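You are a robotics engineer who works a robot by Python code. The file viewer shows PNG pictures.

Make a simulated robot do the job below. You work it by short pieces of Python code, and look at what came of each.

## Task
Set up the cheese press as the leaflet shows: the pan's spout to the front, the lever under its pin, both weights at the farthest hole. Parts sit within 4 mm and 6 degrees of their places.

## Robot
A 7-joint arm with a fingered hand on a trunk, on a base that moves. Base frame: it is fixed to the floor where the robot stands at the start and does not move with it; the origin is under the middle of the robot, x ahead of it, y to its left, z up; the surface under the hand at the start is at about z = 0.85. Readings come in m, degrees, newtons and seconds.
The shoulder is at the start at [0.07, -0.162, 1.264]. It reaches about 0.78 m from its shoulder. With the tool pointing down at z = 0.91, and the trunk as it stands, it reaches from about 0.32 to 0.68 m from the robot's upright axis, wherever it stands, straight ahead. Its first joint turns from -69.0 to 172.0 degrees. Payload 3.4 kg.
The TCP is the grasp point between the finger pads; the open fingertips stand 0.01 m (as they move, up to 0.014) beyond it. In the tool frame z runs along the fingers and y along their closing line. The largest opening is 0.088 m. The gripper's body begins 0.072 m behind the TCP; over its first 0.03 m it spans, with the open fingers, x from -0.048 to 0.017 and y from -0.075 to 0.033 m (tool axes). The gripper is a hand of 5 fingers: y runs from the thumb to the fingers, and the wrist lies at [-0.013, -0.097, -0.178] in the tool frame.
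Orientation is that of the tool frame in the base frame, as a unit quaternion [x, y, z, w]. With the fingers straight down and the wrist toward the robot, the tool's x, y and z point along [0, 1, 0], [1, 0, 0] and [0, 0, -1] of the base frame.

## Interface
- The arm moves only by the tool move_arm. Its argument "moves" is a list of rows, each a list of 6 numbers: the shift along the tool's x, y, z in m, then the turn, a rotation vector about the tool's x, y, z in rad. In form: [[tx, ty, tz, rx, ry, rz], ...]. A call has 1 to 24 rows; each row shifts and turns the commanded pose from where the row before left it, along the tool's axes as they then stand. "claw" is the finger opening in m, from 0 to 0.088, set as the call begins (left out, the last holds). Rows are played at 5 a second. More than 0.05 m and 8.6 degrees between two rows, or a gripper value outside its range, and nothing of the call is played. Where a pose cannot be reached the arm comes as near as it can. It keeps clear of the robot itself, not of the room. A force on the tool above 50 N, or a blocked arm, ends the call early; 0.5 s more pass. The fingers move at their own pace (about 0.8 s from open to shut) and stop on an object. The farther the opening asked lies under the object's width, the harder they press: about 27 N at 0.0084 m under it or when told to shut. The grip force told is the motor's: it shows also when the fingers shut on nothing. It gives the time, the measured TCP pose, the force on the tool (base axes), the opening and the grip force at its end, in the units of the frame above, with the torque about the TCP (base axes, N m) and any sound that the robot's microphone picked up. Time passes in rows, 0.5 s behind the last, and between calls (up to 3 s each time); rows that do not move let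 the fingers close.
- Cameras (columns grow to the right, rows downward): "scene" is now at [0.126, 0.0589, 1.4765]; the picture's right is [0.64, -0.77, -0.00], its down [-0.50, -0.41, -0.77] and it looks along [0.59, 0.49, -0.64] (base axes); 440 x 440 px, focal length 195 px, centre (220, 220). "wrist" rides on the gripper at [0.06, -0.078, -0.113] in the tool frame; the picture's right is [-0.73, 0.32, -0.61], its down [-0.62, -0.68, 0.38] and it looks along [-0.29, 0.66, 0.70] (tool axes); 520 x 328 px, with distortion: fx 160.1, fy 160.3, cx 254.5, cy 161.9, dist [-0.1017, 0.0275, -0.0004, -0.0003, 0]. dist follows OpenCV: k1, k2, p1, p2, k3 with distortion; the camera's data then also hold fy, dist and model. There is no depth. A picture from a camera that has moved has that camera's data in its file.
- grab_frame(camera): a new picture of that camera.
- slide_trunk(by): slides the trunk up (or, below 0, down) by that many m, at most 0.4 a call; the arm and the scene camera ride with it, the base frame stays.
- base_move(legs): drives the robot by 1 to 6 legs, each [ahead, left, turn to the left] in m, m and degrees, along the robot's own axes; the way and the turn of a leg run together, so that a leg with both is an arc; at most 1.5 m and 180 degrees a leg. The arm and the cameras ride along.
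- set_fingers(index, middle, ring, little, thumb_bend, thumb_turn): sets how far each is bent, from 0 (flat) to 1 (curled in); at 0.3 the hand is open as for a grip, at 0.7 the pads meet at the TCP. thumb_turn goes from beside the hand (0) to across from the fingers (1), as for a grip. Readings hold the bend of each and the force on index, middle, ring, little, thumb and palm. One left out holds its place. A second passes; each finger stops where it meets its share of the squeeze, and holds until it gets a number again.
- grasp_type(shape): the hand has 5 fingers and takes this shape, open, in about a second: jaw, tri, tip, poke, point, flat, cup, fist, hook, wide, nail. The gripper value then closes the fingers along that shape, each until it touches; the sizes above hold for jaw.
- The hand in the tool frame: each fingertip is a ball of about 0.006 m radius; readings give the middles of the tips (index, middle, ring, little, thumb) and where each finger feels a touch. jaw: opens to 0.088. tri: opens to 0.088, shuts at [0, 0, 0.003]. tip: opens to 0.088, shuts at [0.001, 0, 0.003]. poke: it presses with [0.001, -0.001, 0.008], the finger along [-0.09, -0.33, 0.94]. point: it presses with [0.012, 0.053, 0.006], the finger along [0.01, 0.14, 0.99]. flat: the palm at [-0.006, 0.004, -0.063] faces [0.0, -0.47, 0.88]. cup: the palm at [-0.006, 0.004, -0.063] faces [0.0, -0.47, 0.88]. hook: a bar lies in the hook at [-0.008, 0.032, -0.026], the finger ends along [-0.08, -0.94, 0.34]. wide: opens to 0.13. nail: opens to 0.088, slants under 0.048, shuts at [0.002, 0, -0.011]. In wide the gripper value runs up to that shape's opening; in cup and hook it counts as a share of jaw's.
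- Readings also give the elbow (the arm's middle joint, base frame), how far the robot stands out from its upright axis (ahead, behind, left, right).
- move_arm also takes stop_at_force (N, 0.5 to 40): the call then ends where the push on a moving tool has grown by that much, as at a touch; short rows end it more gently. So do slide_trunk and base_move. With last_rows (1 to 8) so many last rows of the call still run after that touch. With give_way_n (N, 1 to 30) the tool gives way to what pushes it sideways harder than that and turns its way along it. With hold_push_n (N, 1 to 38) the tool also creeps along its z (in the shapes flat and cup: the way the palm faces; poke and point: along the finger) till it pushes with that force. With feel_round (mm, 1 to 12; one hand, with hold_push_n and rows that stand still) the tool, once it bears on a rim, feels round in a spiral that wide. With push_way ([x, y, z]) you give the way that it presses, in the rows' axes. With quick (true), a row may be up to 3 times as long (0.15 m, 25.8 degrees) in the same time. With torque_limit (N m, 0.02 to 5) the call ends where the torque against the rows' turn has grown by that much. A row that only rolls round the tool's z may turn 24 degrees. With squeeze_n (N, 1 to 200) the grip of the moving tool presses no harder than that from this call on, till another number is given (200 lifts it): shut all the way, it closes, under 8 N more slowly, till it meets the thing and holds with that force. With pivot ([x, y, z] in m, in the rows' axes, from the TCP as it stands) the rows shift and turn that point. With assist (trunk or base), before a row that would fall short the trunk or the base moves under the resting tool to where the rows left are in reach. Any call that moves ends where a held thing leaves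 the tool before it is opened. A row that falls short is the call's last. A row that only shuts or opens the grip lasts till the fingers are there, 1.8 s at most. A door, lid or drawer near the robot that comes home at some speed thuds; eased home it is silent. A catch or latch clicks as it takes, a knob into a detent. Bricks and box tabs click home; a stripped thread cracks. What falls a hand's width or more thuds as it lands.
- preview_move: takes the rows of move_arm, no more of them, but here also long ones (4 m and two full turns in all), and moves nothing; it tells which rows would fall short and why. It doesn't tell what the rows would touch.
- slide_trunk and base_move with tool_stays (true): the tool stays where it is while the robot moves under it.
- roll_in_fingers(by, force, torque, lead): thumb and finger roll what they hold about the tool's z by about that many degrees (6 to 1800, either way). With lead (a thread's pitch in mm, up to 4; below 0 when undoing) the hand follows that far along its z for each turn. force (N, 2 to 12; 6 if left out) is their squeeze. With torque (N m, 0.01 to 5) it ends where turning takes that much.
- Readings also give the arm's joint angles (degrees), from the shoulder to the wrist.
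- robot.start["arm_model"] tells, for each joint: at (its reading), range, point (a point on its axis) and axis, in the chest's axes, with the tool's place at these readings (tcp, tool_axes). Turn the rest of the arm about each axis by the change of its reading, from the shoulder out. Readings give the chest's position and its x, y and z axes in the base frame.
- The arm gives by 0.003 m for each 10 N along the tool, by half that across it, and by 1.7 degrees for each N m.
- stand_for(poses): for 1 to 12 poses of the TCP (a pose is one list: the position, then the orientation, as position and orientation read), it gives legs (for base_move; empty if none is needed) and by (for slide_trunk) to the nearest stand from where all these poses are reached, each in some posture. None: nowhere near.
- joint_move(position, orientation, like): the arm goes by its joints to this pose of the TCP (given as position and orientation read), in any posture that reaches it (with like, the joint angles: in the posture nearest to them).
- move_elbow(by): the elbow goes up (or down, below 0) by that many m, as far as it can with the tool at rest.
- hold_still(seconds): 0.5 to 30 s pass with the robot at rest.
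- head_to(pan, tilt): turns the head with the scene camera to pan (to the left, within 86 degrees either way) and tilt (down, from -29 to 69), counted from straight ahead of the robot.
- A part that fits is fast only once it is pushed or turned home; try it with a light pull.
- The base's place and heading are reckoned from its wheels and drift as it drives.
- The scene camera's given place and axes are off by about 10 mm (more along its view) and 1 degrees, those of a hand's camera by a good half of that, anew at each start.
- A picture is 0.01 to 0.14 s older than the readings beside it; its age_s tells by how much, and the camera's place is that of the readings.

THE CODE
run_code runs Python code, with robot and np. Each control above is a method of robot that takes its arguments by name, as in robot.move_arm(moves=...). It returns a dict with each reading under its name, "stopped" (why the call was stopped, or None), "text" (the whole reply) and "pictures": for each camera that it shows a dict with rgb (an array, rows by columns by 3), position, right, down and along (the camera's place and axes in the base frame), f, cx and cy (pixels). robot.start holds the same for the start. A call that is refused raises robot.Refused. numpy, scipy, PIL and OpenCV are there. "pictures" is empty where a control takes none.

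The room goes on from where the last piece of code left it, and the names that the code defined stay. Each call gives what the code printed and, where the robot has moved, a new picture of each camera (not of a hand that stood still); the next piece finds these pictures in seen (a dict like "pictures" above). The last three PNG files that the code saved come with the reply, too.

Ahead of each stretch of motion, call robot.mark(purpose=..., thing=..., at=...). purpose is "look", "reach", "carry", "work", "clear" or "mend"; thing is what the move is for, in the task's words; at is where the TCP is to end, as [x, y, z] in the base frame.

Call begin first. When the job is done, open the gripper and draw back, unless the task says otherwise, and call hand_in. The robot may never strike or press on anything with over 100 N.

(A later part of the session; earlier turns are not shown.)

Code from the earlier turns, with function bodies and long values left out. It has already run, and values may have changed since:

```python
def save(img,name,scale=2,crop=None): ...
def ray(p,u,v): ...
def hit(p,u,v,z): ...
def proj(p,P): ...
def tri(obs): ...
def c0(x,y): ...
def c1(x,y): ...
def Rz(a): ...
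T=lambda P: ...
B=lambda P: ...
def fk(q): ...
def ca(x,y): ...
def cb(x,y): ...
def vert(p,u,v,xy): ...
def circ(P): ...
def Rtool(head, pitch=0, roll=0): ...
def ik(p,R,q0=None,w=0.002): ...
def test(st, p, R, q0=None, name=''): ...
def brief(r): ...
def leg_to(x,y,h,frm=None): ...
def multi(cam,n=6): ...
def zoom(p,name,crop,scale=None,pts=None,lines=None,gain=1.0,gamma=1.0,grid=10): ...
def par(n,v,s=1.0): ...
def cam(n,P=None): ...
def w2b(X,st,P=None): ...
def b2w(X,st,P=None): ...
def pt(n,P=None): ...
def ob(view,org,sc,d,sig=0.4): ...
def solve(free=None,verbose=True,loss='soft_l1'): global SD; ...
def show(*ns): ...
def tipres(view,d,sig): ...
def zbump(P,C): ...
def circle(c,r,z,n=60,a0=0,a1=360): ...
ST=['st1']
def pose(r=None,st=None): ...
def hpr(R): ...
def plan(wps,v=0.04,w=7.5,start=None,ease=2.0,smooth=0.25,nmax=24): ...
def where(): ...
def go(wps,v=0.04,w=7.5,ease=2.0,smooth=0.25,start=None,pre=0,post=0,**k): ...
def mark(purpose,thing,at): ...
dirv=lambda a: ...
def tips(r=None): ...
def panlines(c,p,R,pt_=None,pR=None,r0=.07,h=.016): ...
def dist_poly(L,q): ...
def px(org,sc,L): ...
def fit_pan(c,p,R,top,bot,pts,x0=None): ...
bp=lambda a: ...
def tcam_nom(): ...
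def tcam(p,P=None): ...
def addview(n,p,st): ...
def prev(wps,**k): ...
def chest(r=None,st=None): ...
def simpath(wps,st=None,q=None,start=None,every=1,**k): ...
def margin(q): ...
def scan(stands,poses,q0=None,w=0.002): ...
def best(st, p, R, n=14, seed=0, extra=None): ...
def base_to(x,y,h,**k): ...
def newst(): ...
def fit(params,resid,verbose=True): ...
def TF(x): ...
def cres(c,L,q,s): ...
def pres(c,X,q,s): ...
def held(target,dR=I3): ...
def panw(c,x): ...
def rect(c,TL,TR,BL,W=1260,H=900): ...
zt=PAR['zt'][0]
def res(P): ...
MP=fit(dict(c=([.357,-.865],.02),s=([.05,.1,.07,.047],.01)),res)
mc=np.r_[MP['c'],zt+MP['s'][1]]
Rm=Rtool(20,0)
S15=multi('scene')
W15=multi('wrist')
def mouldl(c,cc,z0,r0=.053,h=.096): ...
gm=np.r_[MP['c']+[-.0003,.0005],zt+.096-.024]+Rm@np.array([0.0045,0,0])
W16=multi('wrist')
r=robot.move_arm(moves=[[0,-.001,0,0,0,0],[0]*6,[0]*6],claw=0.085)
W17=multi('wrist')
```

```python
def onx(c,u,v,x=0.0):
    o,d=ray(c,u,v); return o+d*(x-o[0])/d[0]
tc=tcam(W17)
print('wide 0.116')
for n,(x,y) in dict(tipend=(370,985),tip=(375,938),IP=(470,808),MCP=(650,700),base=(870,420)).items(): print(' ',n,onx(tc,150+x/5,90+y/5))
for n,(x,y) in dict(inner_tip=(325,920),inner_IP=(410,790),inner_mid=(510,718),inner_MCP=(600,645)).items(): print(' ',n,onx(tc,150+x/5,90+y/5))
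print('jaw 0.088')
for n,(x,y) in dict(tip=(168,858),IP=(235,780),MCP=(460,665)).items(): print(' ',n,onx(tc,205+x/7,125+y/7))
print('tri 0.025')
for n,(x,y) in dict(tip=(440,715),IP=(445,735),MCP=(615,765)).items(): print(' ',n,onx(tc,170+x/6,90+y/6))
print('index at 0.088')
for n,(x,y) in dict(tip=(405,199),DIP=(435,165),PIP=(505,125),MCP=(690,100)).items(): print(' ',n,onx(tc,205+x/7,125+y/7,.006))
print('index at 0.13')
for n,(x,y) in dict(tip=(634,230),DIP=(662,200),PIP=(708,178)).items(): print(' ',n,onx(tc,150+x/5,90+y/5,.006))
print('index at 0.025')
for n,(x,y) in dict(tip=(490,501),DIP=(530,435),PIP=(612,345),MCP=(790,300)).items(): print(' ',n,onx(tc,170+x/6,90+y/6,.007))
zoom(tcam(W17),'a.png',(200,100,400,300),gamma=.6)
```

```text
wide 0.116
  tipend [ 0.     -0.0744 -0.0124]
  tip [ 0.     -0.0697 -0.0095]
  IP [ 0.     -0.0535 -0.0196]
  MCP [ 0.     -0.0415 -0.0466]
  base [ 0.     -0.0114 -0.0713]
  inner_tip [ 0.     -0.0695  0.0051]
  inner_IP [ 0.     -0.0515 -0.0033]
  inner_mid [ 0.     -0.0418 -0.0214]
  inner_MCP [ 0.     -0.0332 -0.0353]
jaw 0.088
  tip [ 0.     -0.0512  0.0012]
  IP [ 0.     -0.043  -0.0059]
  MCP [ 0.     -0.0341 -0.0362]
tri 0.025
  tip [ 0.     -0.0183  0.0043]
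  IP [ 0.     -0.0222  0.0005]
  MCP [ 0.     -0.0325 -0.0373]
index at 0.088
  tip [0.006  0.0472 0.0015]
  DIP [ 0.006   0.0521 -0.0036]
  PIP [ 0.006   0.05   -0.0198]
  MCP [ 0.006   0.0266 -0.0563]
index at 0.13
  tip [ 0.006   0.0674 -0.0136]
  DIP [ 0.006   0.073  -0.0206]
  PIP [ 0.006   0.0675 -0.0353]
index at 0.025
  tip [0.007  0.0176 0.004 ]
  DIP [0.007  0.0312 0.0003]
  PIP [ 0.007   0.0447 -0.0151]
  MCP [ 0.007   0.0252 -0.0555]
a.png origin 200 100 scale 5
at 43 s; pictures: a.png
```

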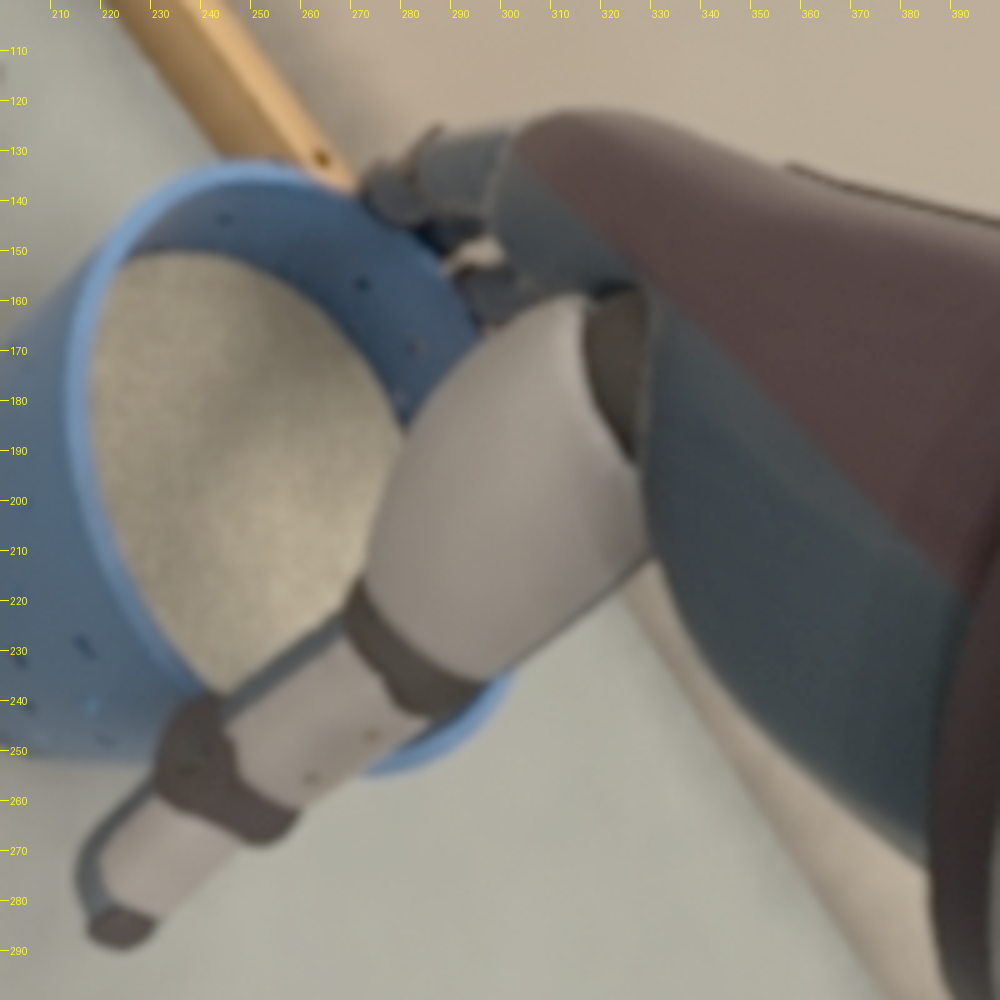

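```python
c7,c5=cam('W17'),cam('W15'); o=(150,90)
def res(P):
    r0,h,hc,ri=P['s']; c=P['c']; c0=P['c0']
    return [cres(c7,circle(c,r0,zt+h,120),px(o,5,[(311,440),(330,340),(380,262),(440,218),(500,208),(560,222),(665,820),(730,775)]),.6),
            cres(c7,circle(c,ri,zt+h,120),px(o,5,[(341,430),(352,520),(385,620),(430,695),(375,310),(440,245),(510,230)]),.6),
            cres(c7,circle(c,r0,zt,120),px(o,5,[(131,600),(145,680),(190,750),(260,798),(330,812)]),.8),
            cres(c7,circle(c,ri,zt+hc,120),px(o,5,[(420,300),(480,304),(550,340),(610,400),(650,465)]),.6),
            cres(c5,circle(c0,r0,zt+h,120),px(o,5,[(213,530),(235,420),(290,345),(360,302),(420,295),(480,312)]),.6),
            cres(c5,circle(c0,ri,zt+h,120),px(o,5,[(236,560),(255,640),(300,720),(360,775),(290,380),(400,316)]),.6),
            cres(c5,circle(c0,r0,zt,120),px(o,5,[(93,635),(110,715),(165,790),(250,826)]),.8),
            cres(c5,circle(c0,ri,zt+hc,120),px(o,5,[(340,367),(420,375),(490,415),(545,485),(572,570)]),.6)]
MP2=fit(dict(c=(MP['c'],.01),c0=(MP['c'],.002),s=([.053,.096,.07,.049],[.002,.003,.01,.003])),res)
p,R=pose(); print('centre in tool',R.T@(np.r_[MP2['c'],zt+MP2['s'][1]]-p))
```

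```text
c [ 0.362  -0.8647] +- [0.0008 0.0003]
  c0 [ 0.3599 -0.8659] +- [0.0006 0.0004]
  s [0.0526 0.0962 0.0669 0.0483] +- [0.0005 0.0008 0.0011 0.0004]
  res [[0.6, -0.2, -1.2, 0.3, 0.7, -0.1, 0.5, -0.2], [0.4, -0.6, -0.0, 0.9, -0.2, 0.2, 0.1], [-0.2, 0.2, -0.1, -0.3, -0.2], [0.2, 0.6, -0.1, -0.1, 0.8], [-0.7, 0.1, -0.2, 0.7, 0.3, -1.6], [0.8, 0.2, -0.4, -1.4, -0.4, -0.1], [-0.5, -0.2, 0.8, 1.3], [0.7, -0.0, -0.4, -0.7, -0.9]]
centre in tool [-0.0047  0.0048 -0.0156]
at 43 s; pictures: none, as the robot has not moved
```

```python
mc=np.r_[MP2['c'],zt+.096]; Rm=Rtool(20,0)
gi=mc-Rm@np.array([-.006,.011,-.013])
mark("mend","mould",gi)
p,R=pose()
r=go([(p+[-.001,0,.012],Rm,0.012),(gi+[0,0,.032],Rm,0.015)],ease=1,pre=1,claw=0.13,smooth=.1)
r=robot.set_fingers(index=.42,middle=.42,ring=.5,little=.92,thumb_bend=.55,thumb_turn=1.0); brief(r); print(r['fingertips'],r['bend'])
W18=multi('wrist'); addview('W18',W18,ST[0])
zoom(cam('W18'),'a.png',(150,90,360,300),lines=mouldl(cam('W18'),MP2['c'],zt),pts=proj(cam('W18'),tips()),gamma=.7)
```

```text
stopped: None | time 46.3 | position [0.6646, -0.7312, 0.9642] | force [0.1, -0.2, -0.5] | wrist_torque [0.01, -0.03, 0.01] | width 0.1289 | grip_force 0.0 | finger forces [0.1, 0.0, 0.1, 0.1, 0.0, 0.0] | joint angles [71.3, 50.8, -83.9, 55.9, -117.0, 44.6, -143.1] | elbow [0.3334, -0.8495, 1.2055] | robot x, y, heading [-0.0756, -0.6129, 24.2] | trunk travel left (down, up) [-0.76, 0.18]
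   extra: {"joints allow a turn about the tool's z of": [60.0, -10.0]}
  at [ 0.3506 -0.8631  0.9642] head/pitch/roll [19.7 -0.2  0. ]
stopped: None | time 47.6 | position [0.6646, -0.731, 0.9641] | force [-0.3, 0.5, 0.1] | wrist_torque [0.03, 0.08, -0.01] | width 0.0485 | grip_force 0.2 | finger forces [0.0, 0.0, 0.1, 0.0, 0.0, 0.1] | joint angles [71.3, 50.8, -83.9, 55.9, -116.9, 44.6, -143.2] | elbow [0.3334, -0.8495, 1.2055] | robot x, y, heading [-0.0756, -0.6129, 24.2] | trunk travel left (down, up) [-0.76, 0.18]
   extra: {'mean force': [-0.09, -0.02, 0.03]}
[[0.0057, 0.0358, 0.003], [-0.01, 0.0385, 0.0035], [-0.0237, 0.0284, 0.001], [-0.0408, 0.0216, -0.0094], [-0.001, -0.0272, 0.0036]] [0.42, 0.41, 0.5, 0.56, 0.45, 1.0]
a.png origin 150 90 scale 5
at 48 s; pictures: scene, wrist, a.png
```

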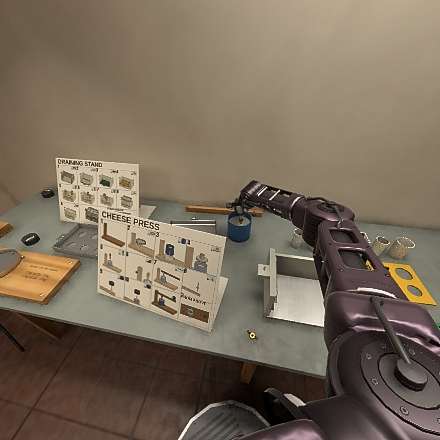

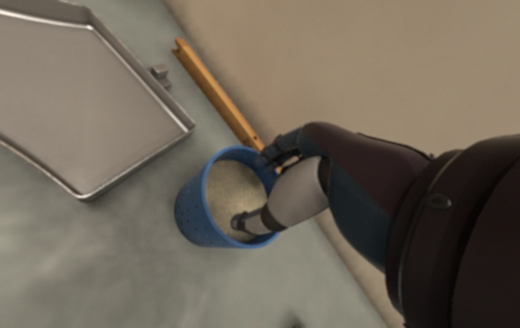

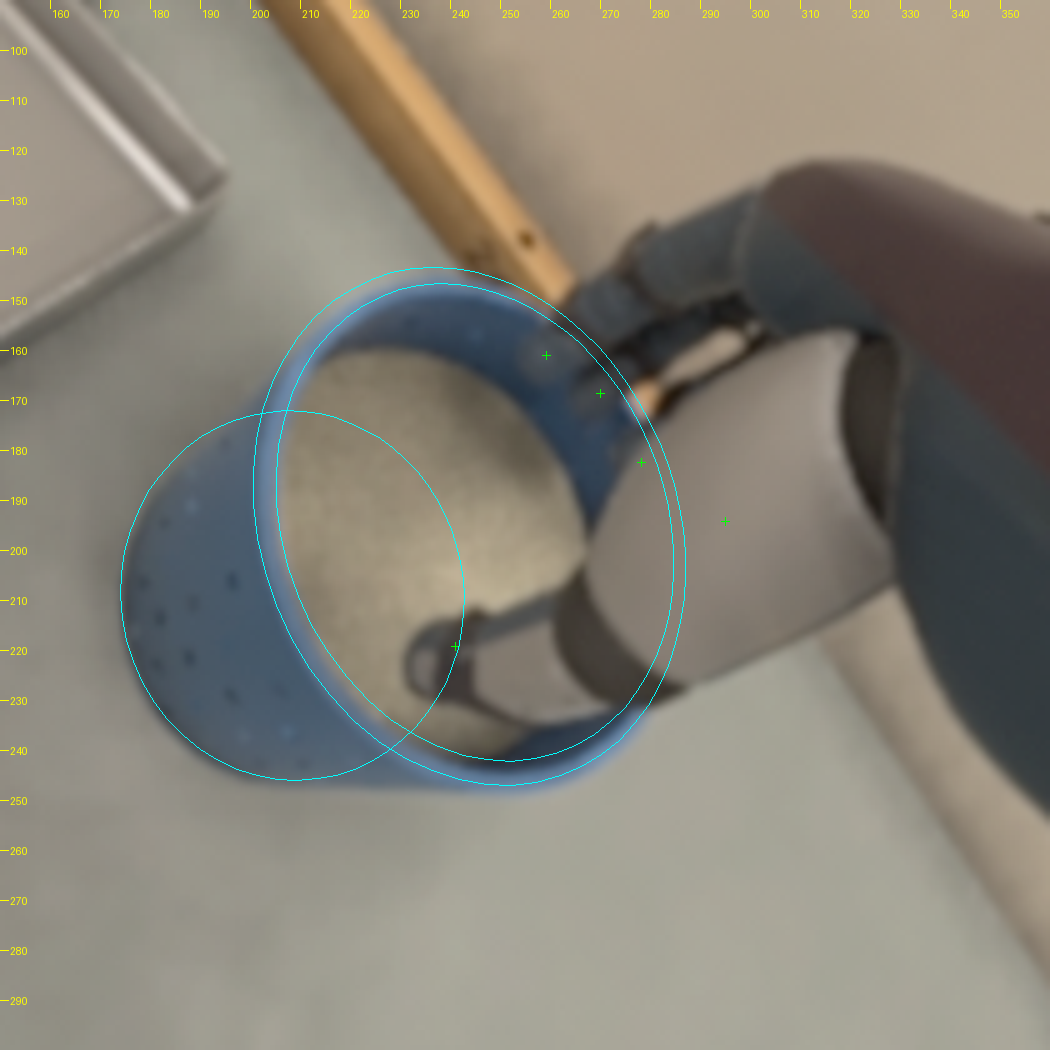

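```python
r=go([(gi+[-.001,-.0005,0],Rm)],v=0.012,ease=1,stop_at_force=3.5); print(r['fingertips'],r['bend'])
W19=multi('wrist'); addview('W19',W19,ST[0])
zoom(cam('W19'),'a.png',(150,90,360,300),lines=mouldl(cam('W19'),MP2['c'],zt),pts=proj(cam('W19'),tips()),gamma=.7)
```

```text
stopped: None | time 49.3 | position [0.6625, -0.729, 0.9357] | force [0.1, 0.1, -0.3] | wrist_torque [-0.01, -0.01, 0.02] | width 0.0446 | grip_force 0.1 | finger forces [0.0, 0.0, 0.0, 0.0, 0.1, 0.1] | joint angles [68.2, 49.3, -84.2, 53.3, -117.5, 40.4, -143.0] | elbow [0.3316, -0.8416, 1.1922] | robot x, y, heading [-0.0756, -0.6129, 24.2] | trunk travel left (down, up) [-0.76, 0.18]
   extra: {"joints allow a turn about the tool's z of": [60.0, -10.0]}
  at [ 0.348  -0.8616  0.9357] head/pitch/roll [20.3  0.1 -0.1]
[[0.0057, 0.0358, 0.003], [-0.0088, 0.0374, 0.0039], [-0.0237, 0.0284, 0.001], [-0.0261, -0.0139, -0.0339], [0.0002, -0.0228, 0.0024]] [0.42, 0.41, 0.5, 0.86, 0.54, 1.0]
a.png origin 150 90 scale 5
at 49 s; pictures: scene, wrist, a.png
```

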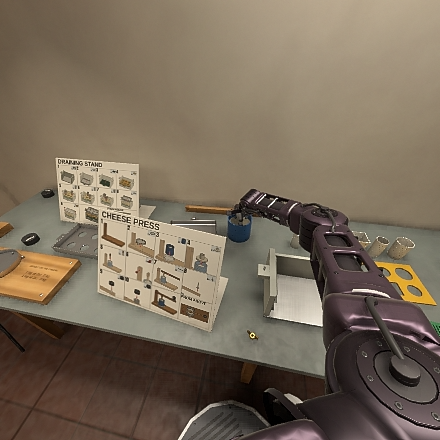

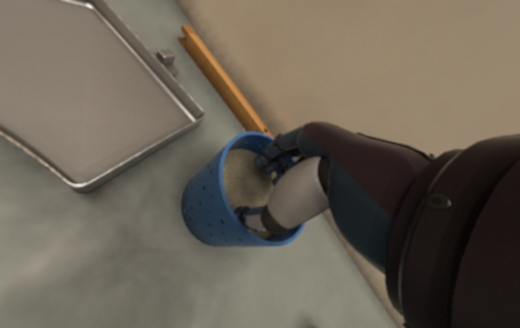

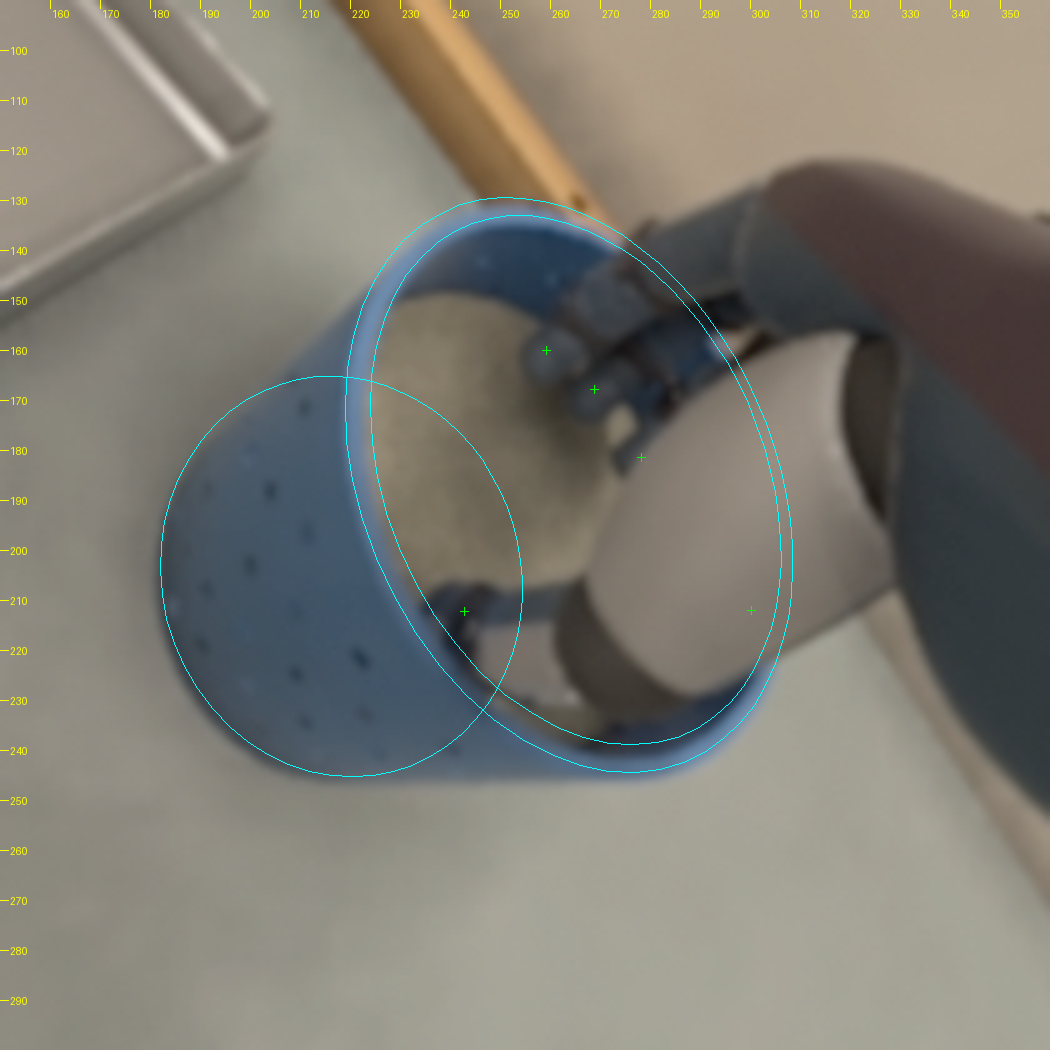

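```python
r=robot.set_fingers(index=.22,middle=.22,ring=.26,thumb_bend=.18); brief(r); where(); print(r['fingertips'],r['bend'])
W20=multi('wrist'); addview('W20',W20,ST[0])
zoom(cam('W20'),'a.png',(150,90,360,300),lines=mouldl(cam('W20'),MP2['c'],zt),pts=proj(cam('W20'),tips()),gamma=.7)
```

```text
stopped: None | time 50.5 | position [0.6616, -0.731, 0.9349] | force [-1.9, -1.2, 0.8] | wrist_torque [-0.06, 0.05, 0.02] | width 0.0694 | grip_force 27.8 | finger forces [5.9, 9.9, 12.7, 0.0, 26.8, 0.1] | joint angles [68.2, 49.3, -84.2, 53.2, -117.2, 40.6, -143.3] | elbow [0.3316, -0.8416, 1.1922] | robot x, y, heading [-0.0757, -0.6129, 24.2] | trunk travel left (down, up) [-0.76, 0.18]
   extra: {'mean force': [0.28, -0.98, 0.48], 'touch': [[0.0078, 0.0575, 0.0045], [-0.0091, 0.0595, -0.0088], [-0.0267, 0.0539, -0.0123], None, [0.0084, -0.0379, 0.0049]]}
  at [ 0.3477 -0.8637  0.9349] head/pitch/roll [20.3 -0.2 -0.2]
[[0.0051, 0.0514, 0.0012], [-0.0106, 0.0495, 0.0053], [-0.0224, 0.0454, 0.0006], [-0.028, -0.0127, -0.0443], [0.0053, -0.0318, 0.0048]] [0.27, 0.31, 0.33, 0.92, 0.34, 0.95]
a.png origin 150 90 scale 5
at 51 s; pictures: scene, wrist, a.png
```

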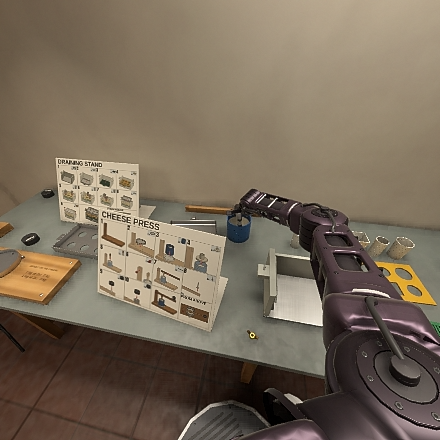

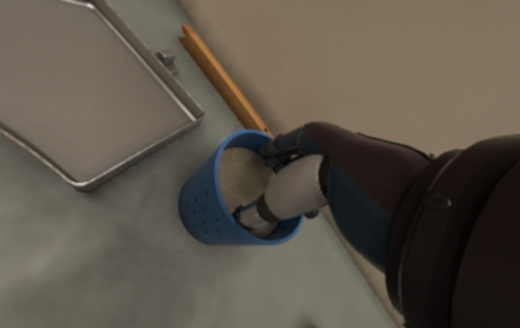

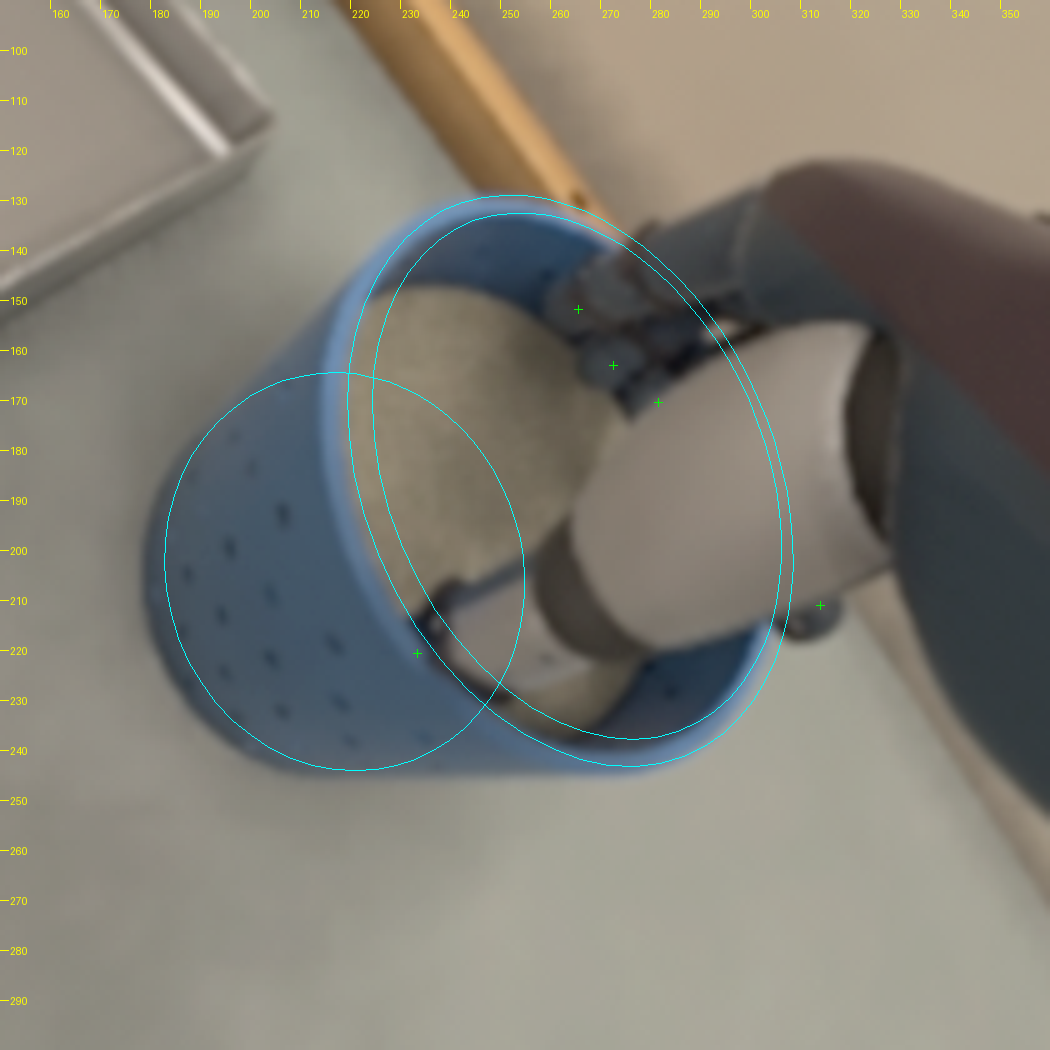

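```python
mark("carry","mould",(-0.012,0,0.965))
p,R=pose()
r=go([(p+[0,0,.02],None)],v=0.01,ease=1,post=4); print(r['fingertips'],r['bend'])
W21=multi('wrist'); addview('W21',W21,ST[0])
def blend(a,b): 
    q=dict(a); q['rgb']=np.dstack([a['rgb'].mean(2),b['rgb'].mean(2),b['rgb'].mean(2)]).astype(np.uint8); return q
zoom(blend(W20,W21),'a.png',(150,90,360,300),gamma=.7)
```

```text
stopped: None | time 52.5 | position [0.6629, -0.7313, 0.9545] | force [-0.5, 0.1, -6.6] | wrist_torque [-0.03, 0.02, -0.01] | width 0.0694 | grip_force 23.9 | finger forces [5.9, 10.3, 8.5, 0.1, 24.0, 0.0] | joint angles [70.1, 51.1, -84.0, 56.5, -117.7, 43.2, -142.4] | elbow [0.3309, -0.8505, 1.2036] | robot x, y, heading [-0.0756, -0.6129, 24.2] | trunk travel left (down, up) [-0.76, 0.18]
   extra: {'mean force': [0.22, -0.02, -6.16], 'touch': [[0.0068, 0.0581, 0.0044], [-0.0111, 0.0591, -0.0089], [-0.0279, 0.0529, -0.0005], None, [0.0086, -0.0382, 0.0041]], "joints allow a turn about the tool's z of": [60.0, -10.0]}
  at [ 0.349  -0.8637  0.9545] head/pitch/roll [20.2 -0.  -0.2]
[[0.0051, 0.0514, 0.0012], [-0.0108, 0.0492, 0.0041], [-0.0239, 0.0467, 0.0012], [-0.028, -0.0127, -0.0443], [0.0054, -0.0323, 0.0049]] [0.27, 0.3, 0.33, 0.92, 0.33, 0.96]
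a.png origin 150 90 scale 5
at 53 s; pictures: scene, wrist, a.png
```

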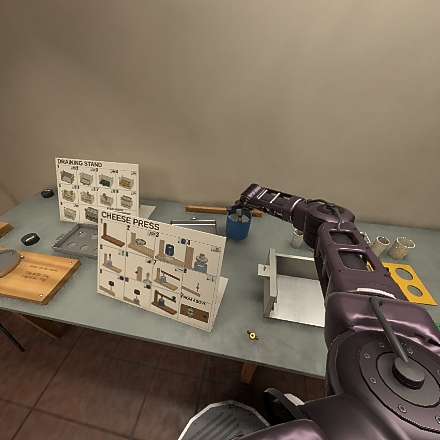

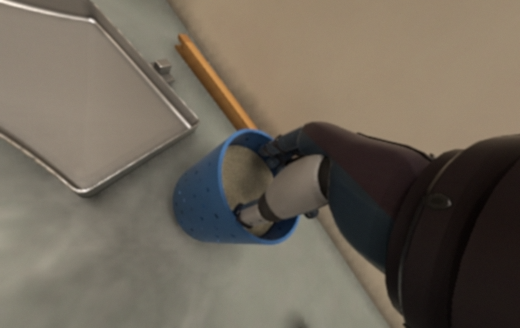

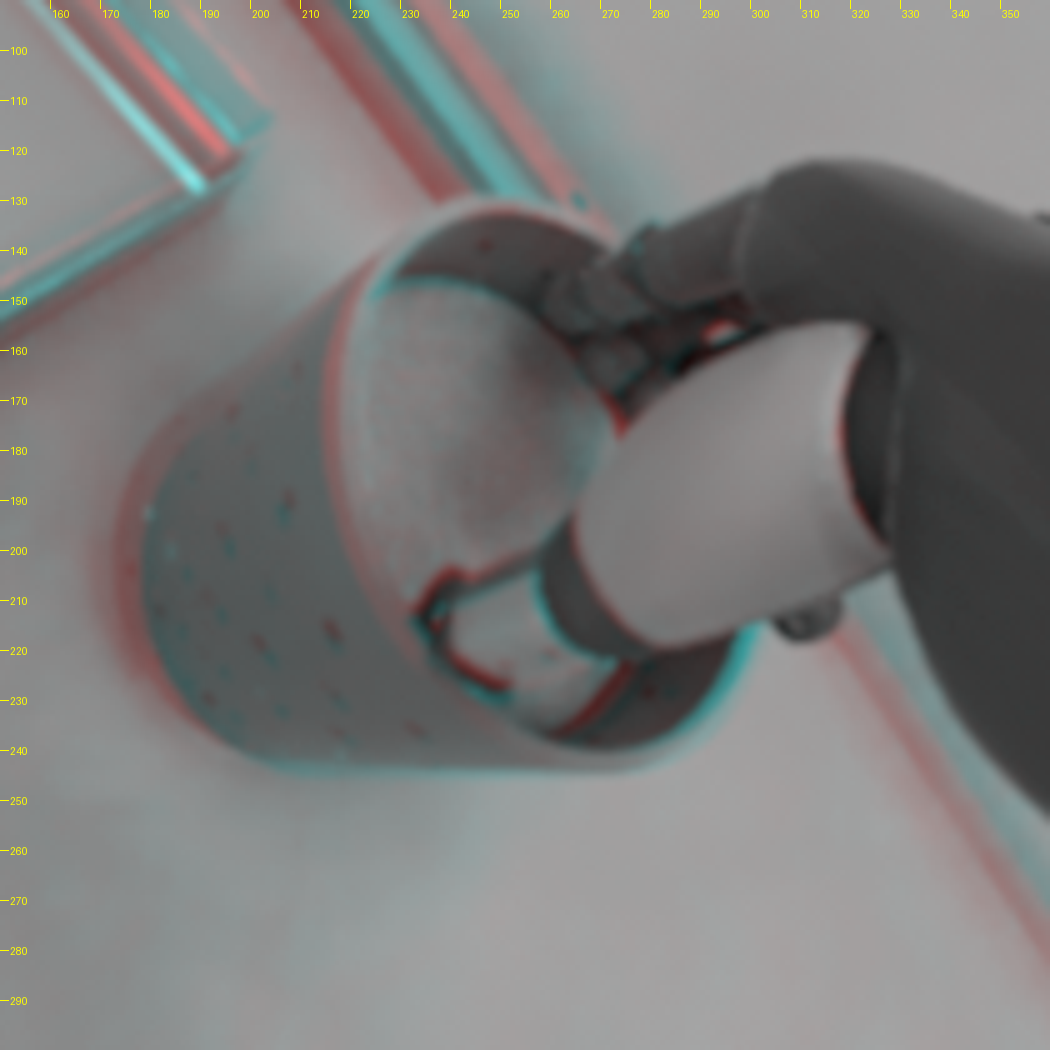

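```python
r=robot.hold_still(seconds=1.5); brief(r)
W22=multi('wrist'); addview('W22',W22,ST[0])
zoom(blend(W21,W22),'a.png',(150,90,360,300),gamma=.7)
from scipy.spatial import cKDTree
def quad(A,B_,C,step=.008):
    A,B_,C=map(np.array,(A,B_,C)); nu=int(np.linalg.norm(B_-A)/step)+2; nv=int(np.linalg.norm(C-A)/step)+2
    u,v=np.meshgrid(np.linspace(0,1,nu),np.linspace(0,1,nv)); return (A+u[...,None]*(B_-A)+v[...,None]*(C-A)).reshape(-1,3)
def box(x0,x1,y0,y1,z0,z1,step=.006):
    return np.vstack([quad((x0,y0,z1),(x1,y0,z1),(x0,y1,z1),step)]+[quad((x0,y,z0),(x1,y,z0),(x0,y,z1),step) for y in(y0,y1)]+[quad((x,y0,z0),(x,y1,z0),(x,y0,z1),step) for x in(x0,x1)])
def cyl(c,r,z0,z1): return np.vstack([circle(c,r,z,max(12,int(r*1200))) for z in np.linspace(z0,z1,int((z1-z0)/.005)+2)])
OBST={}
def obst(n,P): OBST[n]=cKDTree(P)
obst('cheese leaflet',np.vstack([quad(pt('clTL'),pt('clTR'),pt('clBL')),quad(pt('clBL'),pt('clBR'),pt('clKL')),quad((.10,-.45,1.03),(.05,-.84,1.03),pt('clKL'))]))
obst('drain leaflet',quad(pt('dlTL'),pt('dlTR'),pt('dlBL')))
obst('post',box(-.023,.023,.09,.135,.88,1.114))
obst('box',box(0,.17,-1.27,-.95,.85,.995))
obst('cups',box(.29,.38,-1.4,-1.08,.85,.94))
obst('wall',quad((.54,-1.3,.85),(.54,.5,.85),(.54,-1.3,1.5),.01))
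obst('pusher',box(.162,.199,.254,.279,.88,.971,.004)); obst('peg',cyl((.126,.2245),.004,.88,.954)); obst('pin',cyl((.085,.271),.011,.88,.932))
obst('holder',box(.06,.211,.195,.295,.85,.883)); obst('board',box(-.084,.084,-.273,.153,.85,.879,.008)); obst('table',quad((-.118,-1.3,.852),(.535,-1.3,.852),(-.118,.35,.852),.01))
obst('tray',box(.12,.26,-.36,-.10,.85,.878)); obst('tray2',box(.24,.41,-.78,-.53,.85,.88))
HAND=np.array([[0,-.03,-.04,.014],[0,-.015,-.07,.02],[-.003,.045,-.025,.014],[-.028,.045,-.03,.014],[-.003,.02,-.06,.018],[-.03,.02,-.06,.018],[-.015,-.02,-.09,.033],[-.015,-.05,-.105,.034],[-.013,-.065,-.135,.04],[.064,-.085,-.121,.017],[.04,-.08,-.125,.012],[-.013,-.097,-.178,.052]])
def spheres(p,R,elbow,shoulder,held=None):
    S=[np.c_[p+HAND[:,:3]@R.T,HAND[:,3]]]; w=p+R@np.array([-.013,-.097,-.178])
    S.append(np.c_[np.linspace(w,elbow,8),np.linspace(.045,.06,8)]); S.append(np.c_[np.linspace(elbow,shoulder,7),np.full(7,.06)])
    if held is not None: S.append(np.c_[p+held[:,:3]@R.T,held[:,3]])
    return np.vstack(S)
def clear(Ss,lim=.08,skip=()):
    out={}
    for k,S in enumerate(Ss):
        for n,t in OBST.items():
            if n in skip: continue
            d=t.query(S[:,:3])[0]-S[:,3]; i=d.argmin()
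            if d[i]<lim and (n not in out or d[i]<out[n][0]): out[n]=(round(float(d[i]),3),'step',k,'sphere',int(i))
    return out
def arc(st0,st1,n=30):
    w=st1[2]-st0[2]; lg=leg_to(st1[0],st1[1],st1[2],frm=st0[:3]); out=[]
    for s in np.linspace(0,1,n):
        wr=np.radians(w*s); k=1 if abs(wr)<1e-9 else np.sin(wr/2)/(wr/2)
        d=Rz(st0[2]+w*s/2)@np.array([lg[0],lg[1],0])*s*k; out.append((st0[0]+d[0],st0[1]+d[1],st0[2]+w*s))
    return out
def ride(st0,st1,p,R,elbow,held=None,n=30):
    o0=np.array([st0[0],st0[1],0]); sh=o0+Rz(st0[2])@np.array([.069,-.16,0])+[0,0,st0[3]]; S=spheres(p,R,elbow,sh,held); out=[];tc=[]
    for x,y,h in arc(st0,st1,n):
        F=lambda X:(X-o0)@Rz(h-st0[2]).T+[x,y,0]; out.append(np.c_[F(S[:,:3]),S[:,3]]); tc.append(F(p))
    return out,np.array(tc)
HM=np.vstack([np.c_[circle((-.001,.011),.053,z,16),np.full(16,.002)] for z in(-.013,.035,.083)])
st0=chest(); print(st0)
p1=np.array([.335,-.865,1.10]); q,e,el=best(st0,p1,Rm); print(q.round(),el)
for st1 in [(-.45,.28,5),(-.44,.28,10),(-.44,.25,10)]:
    Ss,tc=ride(st0,st1,p1,Rm,np.array([.0,-1.08,1.25]),HM); print(st1,tc[::5].round(2).tolist(),tc[-1],clear(Ss))
```

```text
stopped: None | time 54.0 | position [0.6634, -0.7308, 0.9556] | force [0.3, -0.9, -6.4] | wrist_torque [-0.01, 0.04, 0.01] | width 0.0695 | grip_force 24.4 | finger forces [6.1, 10.1, 8.3, 0.1, 24.1, 0.1] | joint angles [70.2, 51.0, -84.0, 56.6, -117.8, 43.3, -142.4] | elbow [0.3309, -0.8505, 1.2036] | robot x, y, heading [-0.0756, -0.6129, 24.2] | trunk travel left (down, up) [-0.76, 0.18]
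   extra: {'mean force': [0.01, 0.22, -6.27], 'touch': [[0.0066, 0.0582, 0.0041], [-0.0114, 0.0592, -0.0089], [-0.0278, 0.0532, -0.0008], None, [0.0089, -0.038, 0.0046]]}
a.png origin 150 90 scale 5
(np.float64(-0.39195557424570016), np.float64(-0.9535110442967374), np.float64(40.169639990443955), np.float64(1.2743))
[ 103.   57. -113.   70. -103.   52. -139.] [ 0.065  -1.0954  1.3092]
(-0.45, 0.28, 5) [[0.34, -0.86, 1.1], [0.28, -0.74, 1.1], [0.23, -0.6, 1.1], [0.2, -0.46, 1.1], [0.19, -0.32, 1.1], [0.18, -0.18, 1.1]] [ 0.1952 -0.0664  1.1   ] {'cheese leaflet': (0.019, 'step', 16, 'sphere', 38)}
(-0.44, 0.28, 10) [[0.34, -0.86, 1.1], [0.29, -0.72, 1.1], [0.25, -0.58, 1.1], [0.23, -0.43, 1.1], [0.22, -0.28, 1.1], [0.22, -0.13, 1.1]] [ 0.233  -0.0088  1.1   ] {'cheese leaflet': (0.048, 'step', 15, 'sphere', 38), 'drain leaflet': (0.077, 'step', 29, 'sphere', 62)}
(-0.44, 0.25, 10) [[0.34, -0.86, 1.1], [0.29, -0.73, 1.1], [0.25, -0.59, 1.1], [0.23, -0.44, 1.1], [0.22, -0.3, 1.1], [0.22, -0.15, 1.1]] [ 0.233  -0.0388  1.1   ] {'cheese leaflet': (0.048, 'step', 16, 'sphere', 38), 'drain leaflet': (0.078, 'step', 29, 'sphere', 62)}
at 54 s; pictures: scene, wrist, a.png
```

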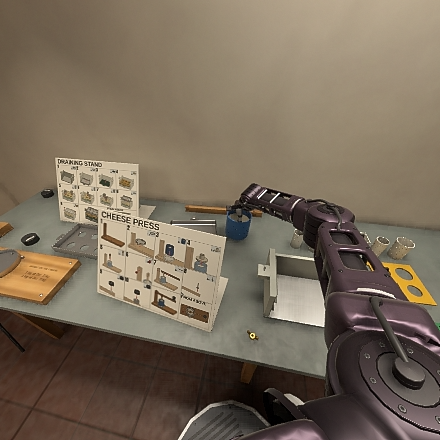

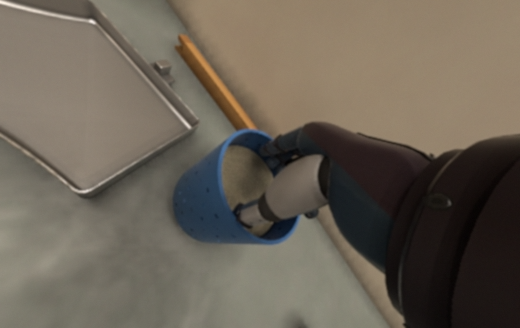

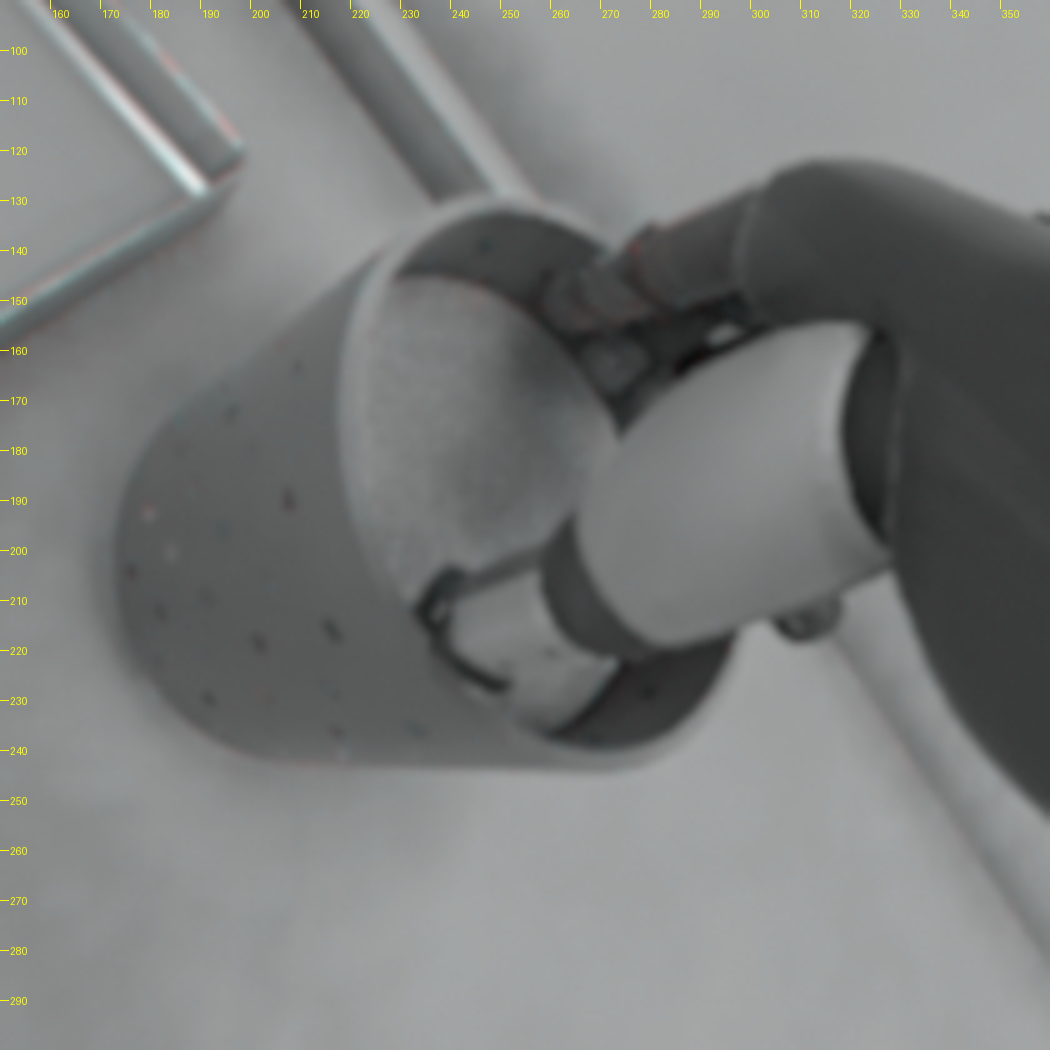

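```python
def evalp(st,poses,held=None,skip=('table','board','holder')):
    o=np.array([st[0],st[1],0]); sh=o+Rz(st[2])@np.array([.069,-.16,0])+[0,0,st[3]]
    for n,(p,R) in poses.items():
        q,e,el=best(st,p,R); print('  ',n,np.round(q).astype(int),'m%.0f e%.3f'%(margin(q),e),el.round(2),clear([spheres(np.array(p),R,el,sh,held)],.05,skip))
c=cam('S2'); print('follower',circ([hit(c,140+x/7,170+y/7,.86) for x,y in [(68,715),(90,660),(190,621),(245,645),(270,690),(245,760),(160,797),(90,770)]]))
for st in [(-.44,.28,10,1.274),(-.44,.25,20,1.274),(-.44,.2,20,1.274),(-.46,.3,20,1.274)]:
    print(st); evalp(st,dict(mould=((-.011,0,.965),Rtool(10)),folpick=((-.04,.268,.882),Rtool(10,5)),pushpick=((.18,.267,.955),Rtool(0)),pushplace=((0,0,1.05),Rtool(0))))
    Ss,tc=ride(st0,st,p1,Rm,np.array([.0,-1.08,1.25]),HM); print('   ride',tc[-1],clear(Ss))
```

```text
follower (array([-0.0394,  0.2694]), np.float64(0.04865712328458491), array([ 0.0003,  0.0028, -0.0011, -0.0022,  0.0007,  0.0025, -0.0008, -0.0025]))
(-0.44, 0.28, 10, 1.274)
   mould [  77   94 -108  124 -142   37 -123] m20 e0.000 [-0.29 -0.17  1.27] {}
   folpick [  89   19 -147  125 -164   76  -39] m0 e0.001 [-0.04  0.1   1.25] {'post': (0.029, 'step', 0, 'sphere', 16)}
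   pushpick [  88   29 -116   83 -131   53  -93] m28 e0.000 [-0.04  0.06  1.25] {'post': (0.027, 'step', 0, 'sphere', 15), 'pusher': (0.013, 'step', 0, 'sphere', 0), 'peg': (0.047, 'step', 0, 'sphere', 0)}
   pushplace [  14  104  -35  131 -131   45 -112] m13 e0.000 [-0.28 -0.16  1.34] {}
   ride [ 0.233  -0.0088  1.1   ] {'cheese leaflet': (0.048, 'step', 15, 'sphere', 38), 'drain leaflet': (0.077, 'step', 29, 'sphere', 62)}
(-0.44, 0.25, 20, 1.274)
   mould [  91  107 -123  130 -146   41 -121] m14 e0.000 [-0.28 -0.18  1.26] {}
   folpick [  88   25 -147  127 -164   81  -36] m0 e0.001 [-0.01  0.11  1.24] {'post': (0.019, 'step', 0, 'sphere', 16)}
   pushpick [  89   39 -118   89 -133   56  -86] m25 e0.000 [-0.02  0.05  1.26] {'post': (0.029, 'step', 0, 'sphere', 15), 'pusher': (0.013, 'step', 0, 'sphere', 0), 'peg': (0.047, 'step', 0, 'sphere', 0)}
   pushplace [  53  110  -74  137 -134   49 -110] m7 e0.000 [-0.27 -0.18  1.33] {}
   ride [0.2729 0.0824 1.1   ] {'drain leaflet': (0.047, 'step', 27, 'sphere', 63)}
(-0.44, 0.2, 20, 1.274)
   mould [  91   99 -126  135 -155   49 -106] m9 e0.000 [-0.24 -0.22  1.26] {}
   folpick [  88   16 -144  123 -159   81  -33] m0 e0.000 [-0.01  0.11  1.24] {'post': (0.019, 'step', 0, 'sphere', 16)}
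   pushpick [  90   30 -119   83 -130   57  -84] m24 e0.000 [-0.01  0.04  1.26] {'post': (0.03, 'step', 0, 'sphere', 15), 'pusher': (0.013, 'step', 0, 'sphere', 0), 'peg': (0.047, 'step', 0, 'sphere', 0)}
   pushplace [  17  107  -42  142 -141   54  -92] m2 e0.000 [-0.22 -0.21  1.35] {}
   ride [0.2729 0.0324 1.1   ] {'drain leaflet': (0.044, 'step', 29, 'sphere', 63)}
(-0.46, 0.3, 20, 1.274)
   mould [  78  108 -111  120 -135   29 -132] m24 e0.000 [-0.3  -0.13  1.28] {}
   folpick [  90   36 -147  127 -164   75  -45] m0 e0.002 [-0.04  0.1   1.25] {'post': (0.031, 'step', 0, 'sphere', 16)}
   pushpick [  87   46 -114   87 -133   52  -95] m29 e0.000 [-0.05  0.06  1.25] {'post': (0.027, 'step', 0, 'sphere', 15), 'pusher': (0.013, 'step', 0, 'sphere', 0), 'peg': (0.047, 'step', 0, 'sphere', 0)}
   pushplace [  61  112  -81  127 -124   42 -126] m17 e0.000 [-0.31 -0.13  1.32] {}
   ride [0.2529 0.1324 1.1   ] {'drain leaflet': (0.063, 'step', 13, 'sphere', 63), 'cheese leaflet': (0.078, 'step', 13, 'sphere', 38)}
at 54 s; pictures: none, as the robot has not moved
```

```python
p1=np.array([.35,-.865,1.10])
for st in [(-.52,.25,20,1.274),(-.52,.30,15,1.274),(-.54,.25,20,1.274),(-.52,.2,22,1.274)]:
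    print(st); evalp(st,dict(mould=((-.011,0,.965),Rtool(10)),folpick=((-.04,.268,.882),Rtool(30,0)),pushpick=((.18,.267,.955),Rtool(0)),pushplace=((0,0,1.05),Rtool(0))))
    Ss,tc=ride(st0,st,p1,Rm,np.array([.0,-1.08,1.25]),HM); print('   ride',tc[-1],clear(Ss))
prev([(p1,Rm)])
```

```text
(-0.52, 0.25, 20, 1.274)
   mould [  70   94 -100  114 -136   36 -123] m28 e0.000 [-0.29 -0.17  1.27] {}
   folpick [  39   51  -71  113 -158   59 -120] m6 e0.000 [-0.19 -0.04  1.11] {'pin': (0.047, 'step', 0, 'sphere', 3)}
   pushpick [  82   31 -107   61 -123   49 -110] m32 e0.000 [-0.1   0.09  1.23] {'post': (0.024, 'step', 0, 'sphere', 16), 'pusher': (0.013, 'step', 0, 'sphere', 0), 'peg': (0.047, 'step', 0, 'sphere', 0)}
   pushplace [   9  105  -32  120 -126   42 -111] m24 e0.000 [-0.28 -0.16  1.34] {}
   ride [0.207  0.0773 1.1   ] {'cheese leaflet': (0.063, 'step', 14, 'sphere', 38), 'drain leaflet': (0.075, 'step', 14, 'sphere', 63)}
(-0.52, 0.3, 15, 1.274)
   mould [ -12   94  -20  107 -127   27 -132] m37 e0.000 [-0.3  -0.13  1.28] {}
   folpick [  31   51  -59  112 -154   57 -134] m10 e0.000 [-0.24 -0.02  1.1 ] {'pin': (0.047, 'step', 0, 'sphere', 3)}
   pushpick [  82   31 -108   60 -121   46 -115] m35 e0.000 [-0.11  0.11  1.23] {'post': (0.028, 'step', 0, 'sphere', 16), 'pusher': (0.013, 'step', 0, 'sphere', 0), 'peg': (0.047, 'step', 0, 'sphere', 0)}
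   pushplace [   7  101  -26  113 -118   41 -127] m31 e0.000 [-0.31 -0.13  1.32] {}
   ride [0.1892 0.0646 1.1   ] {'cheese leaflet': (0.044, 'step', 14, 'sphere', 38)}
(-0.54, 0.25, 20, 1.274)
   mould [  57   91  -85  110 -133   35 -126] m31 e0.000 [-0.3  -0.16  1.26] {}
   folpick [  44   51  -74  109 -155   56 -121] m9 e0.000 [-0.2  -0.03  1.12] {'pin': (0.047, 'step', 0, 'sphere', 3)}
   pushpick [  81   28 -107   51 -117   46 -117] m35 e0.000 [-0.12  0.11  1.22] {'post': (0.026, 'step', 0, 'sphere', 16), 'pusher': (0.013, 'step', 0, 'sphere', 0), 'peg': (0.047, 'step', 0, 'sphere', 0)}
   pushplace [   1  102  -22  116 -123   43 -116] m28 e0.000 [-0.29 -0.15  1.33] {}
   ride [0.187  0.0773 1.1   ] {'cheese leaflet': (0.053, 'step', 14, 'sphere', 38)}
(-0.52, 0.2, 22, 1.274)
   mould [  68   91  -98  120 -144   43 -112] m20 e0.000 [-0.26 -0.2   1.26] {}
   folpick [  61   46  -98  110 -159   58 -100] m5 e0.000 [-0.13 -0.03  1.16] {'post': (0.049, 'step', 0, 'sphere', 15), 'pin': (0.047, 'step', 0, 'sphere', 3)}
   pushpick [  83   26 -111   56 -120   49 -107] m32 e0.000 [-0.09  0.08  1.23] {'post': (0.024, 'step', 0, 'sphere', 16), 'pusher': (0.013, 'step', 0, 'sphere', 0), 'peg': (0.047, 'step', 0, 'sphere', 0)}
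   pushplace [  -7  107  -17  125 -132   47  -98] m19 e0.000 [-0.25 -0.18  1.35] {}
   ride [0.2126 0.0527 1.1   ] {'cheese leaflet': (0.07, 'step', 14, 'sphere', 39), 'drain leaflet': (0.071, 'step', 14, 'sphere', 63)}
6 rows: every row is in reach
at 54 s; pictures: scene, wrist
```

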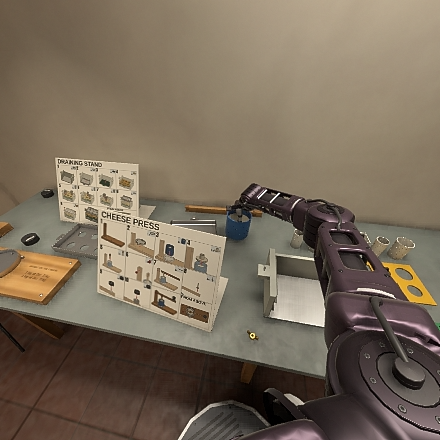

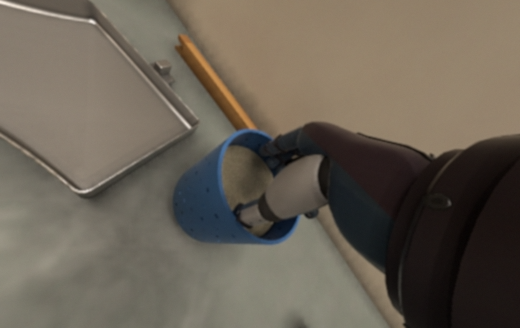

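```python
p1=np.array([.35,-.865,1.11])
r=go([(p1,Rm)],v=0.028)
p,R=pose(); el=b2w(r['elbow'],ST[0]); st0=chest()
for st in [(-.53,.27,18),(-.53,.30,17)]:
    Ss,tc=ride(st0,st,p,R,el,HM); print(st,'ride',tc[-1],clear(Ss))
W23=multi('wrist'); addview('W23',W23,ST[0])
zoom(blend(W22,W23),'a.png',(150,90,360,300),gamma=.7)
```

```text
stopped: None | time 56.0 | position [0.6617, -0.7339, 1.109] | force [0.8, 0.4, -6.0] | wrist_torque [0.03, 0.08, 0.0] | width 0.0694 | grip_force 24.1 | finger forces [6.3, 10.0, 8.4, 0.0, 24.1, 0.1] | joint angles [86.8, 56.2, -79.2, 65.6, -114.1, 64.5, -147.8] | elbow [0.3306, -0.8689, 1.2627] | robot x, y, heading [-0.0756, -0.6129, 24.2] | trunk travel left (down, up) [-0.752, 0.188]
   extra: {'touch': [[0.0069, 0.0577, 0.0041], [-0.0122, 0.0588, -0.0091], [-0.0281, 0.0532, -0.0008], None, [0.0089, -0.0387, 0.0038]], "joints allow a turn about the tool's z of": [70.0, -10.0]}
  at [ 0.3486 -0.8665  1.109 ] head/pitch/roll [20.3 -0.  -0.2]
(-0.53, 0.27, 18) ride [0.1883 0.0709 1.109 ] {'cheese leaflet': (0.05, 'step', 14, 'sphere', 38)}
(-0.53, 0.3, 17) ride [0.1847 0.0884 1.109 ] {'cheese leaflet': (0.045, 'step', 14, 'sphere', 38)}
a.png origin 150 90 scale 5
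at 56 s; pictures: scene, wrist, a.png
```

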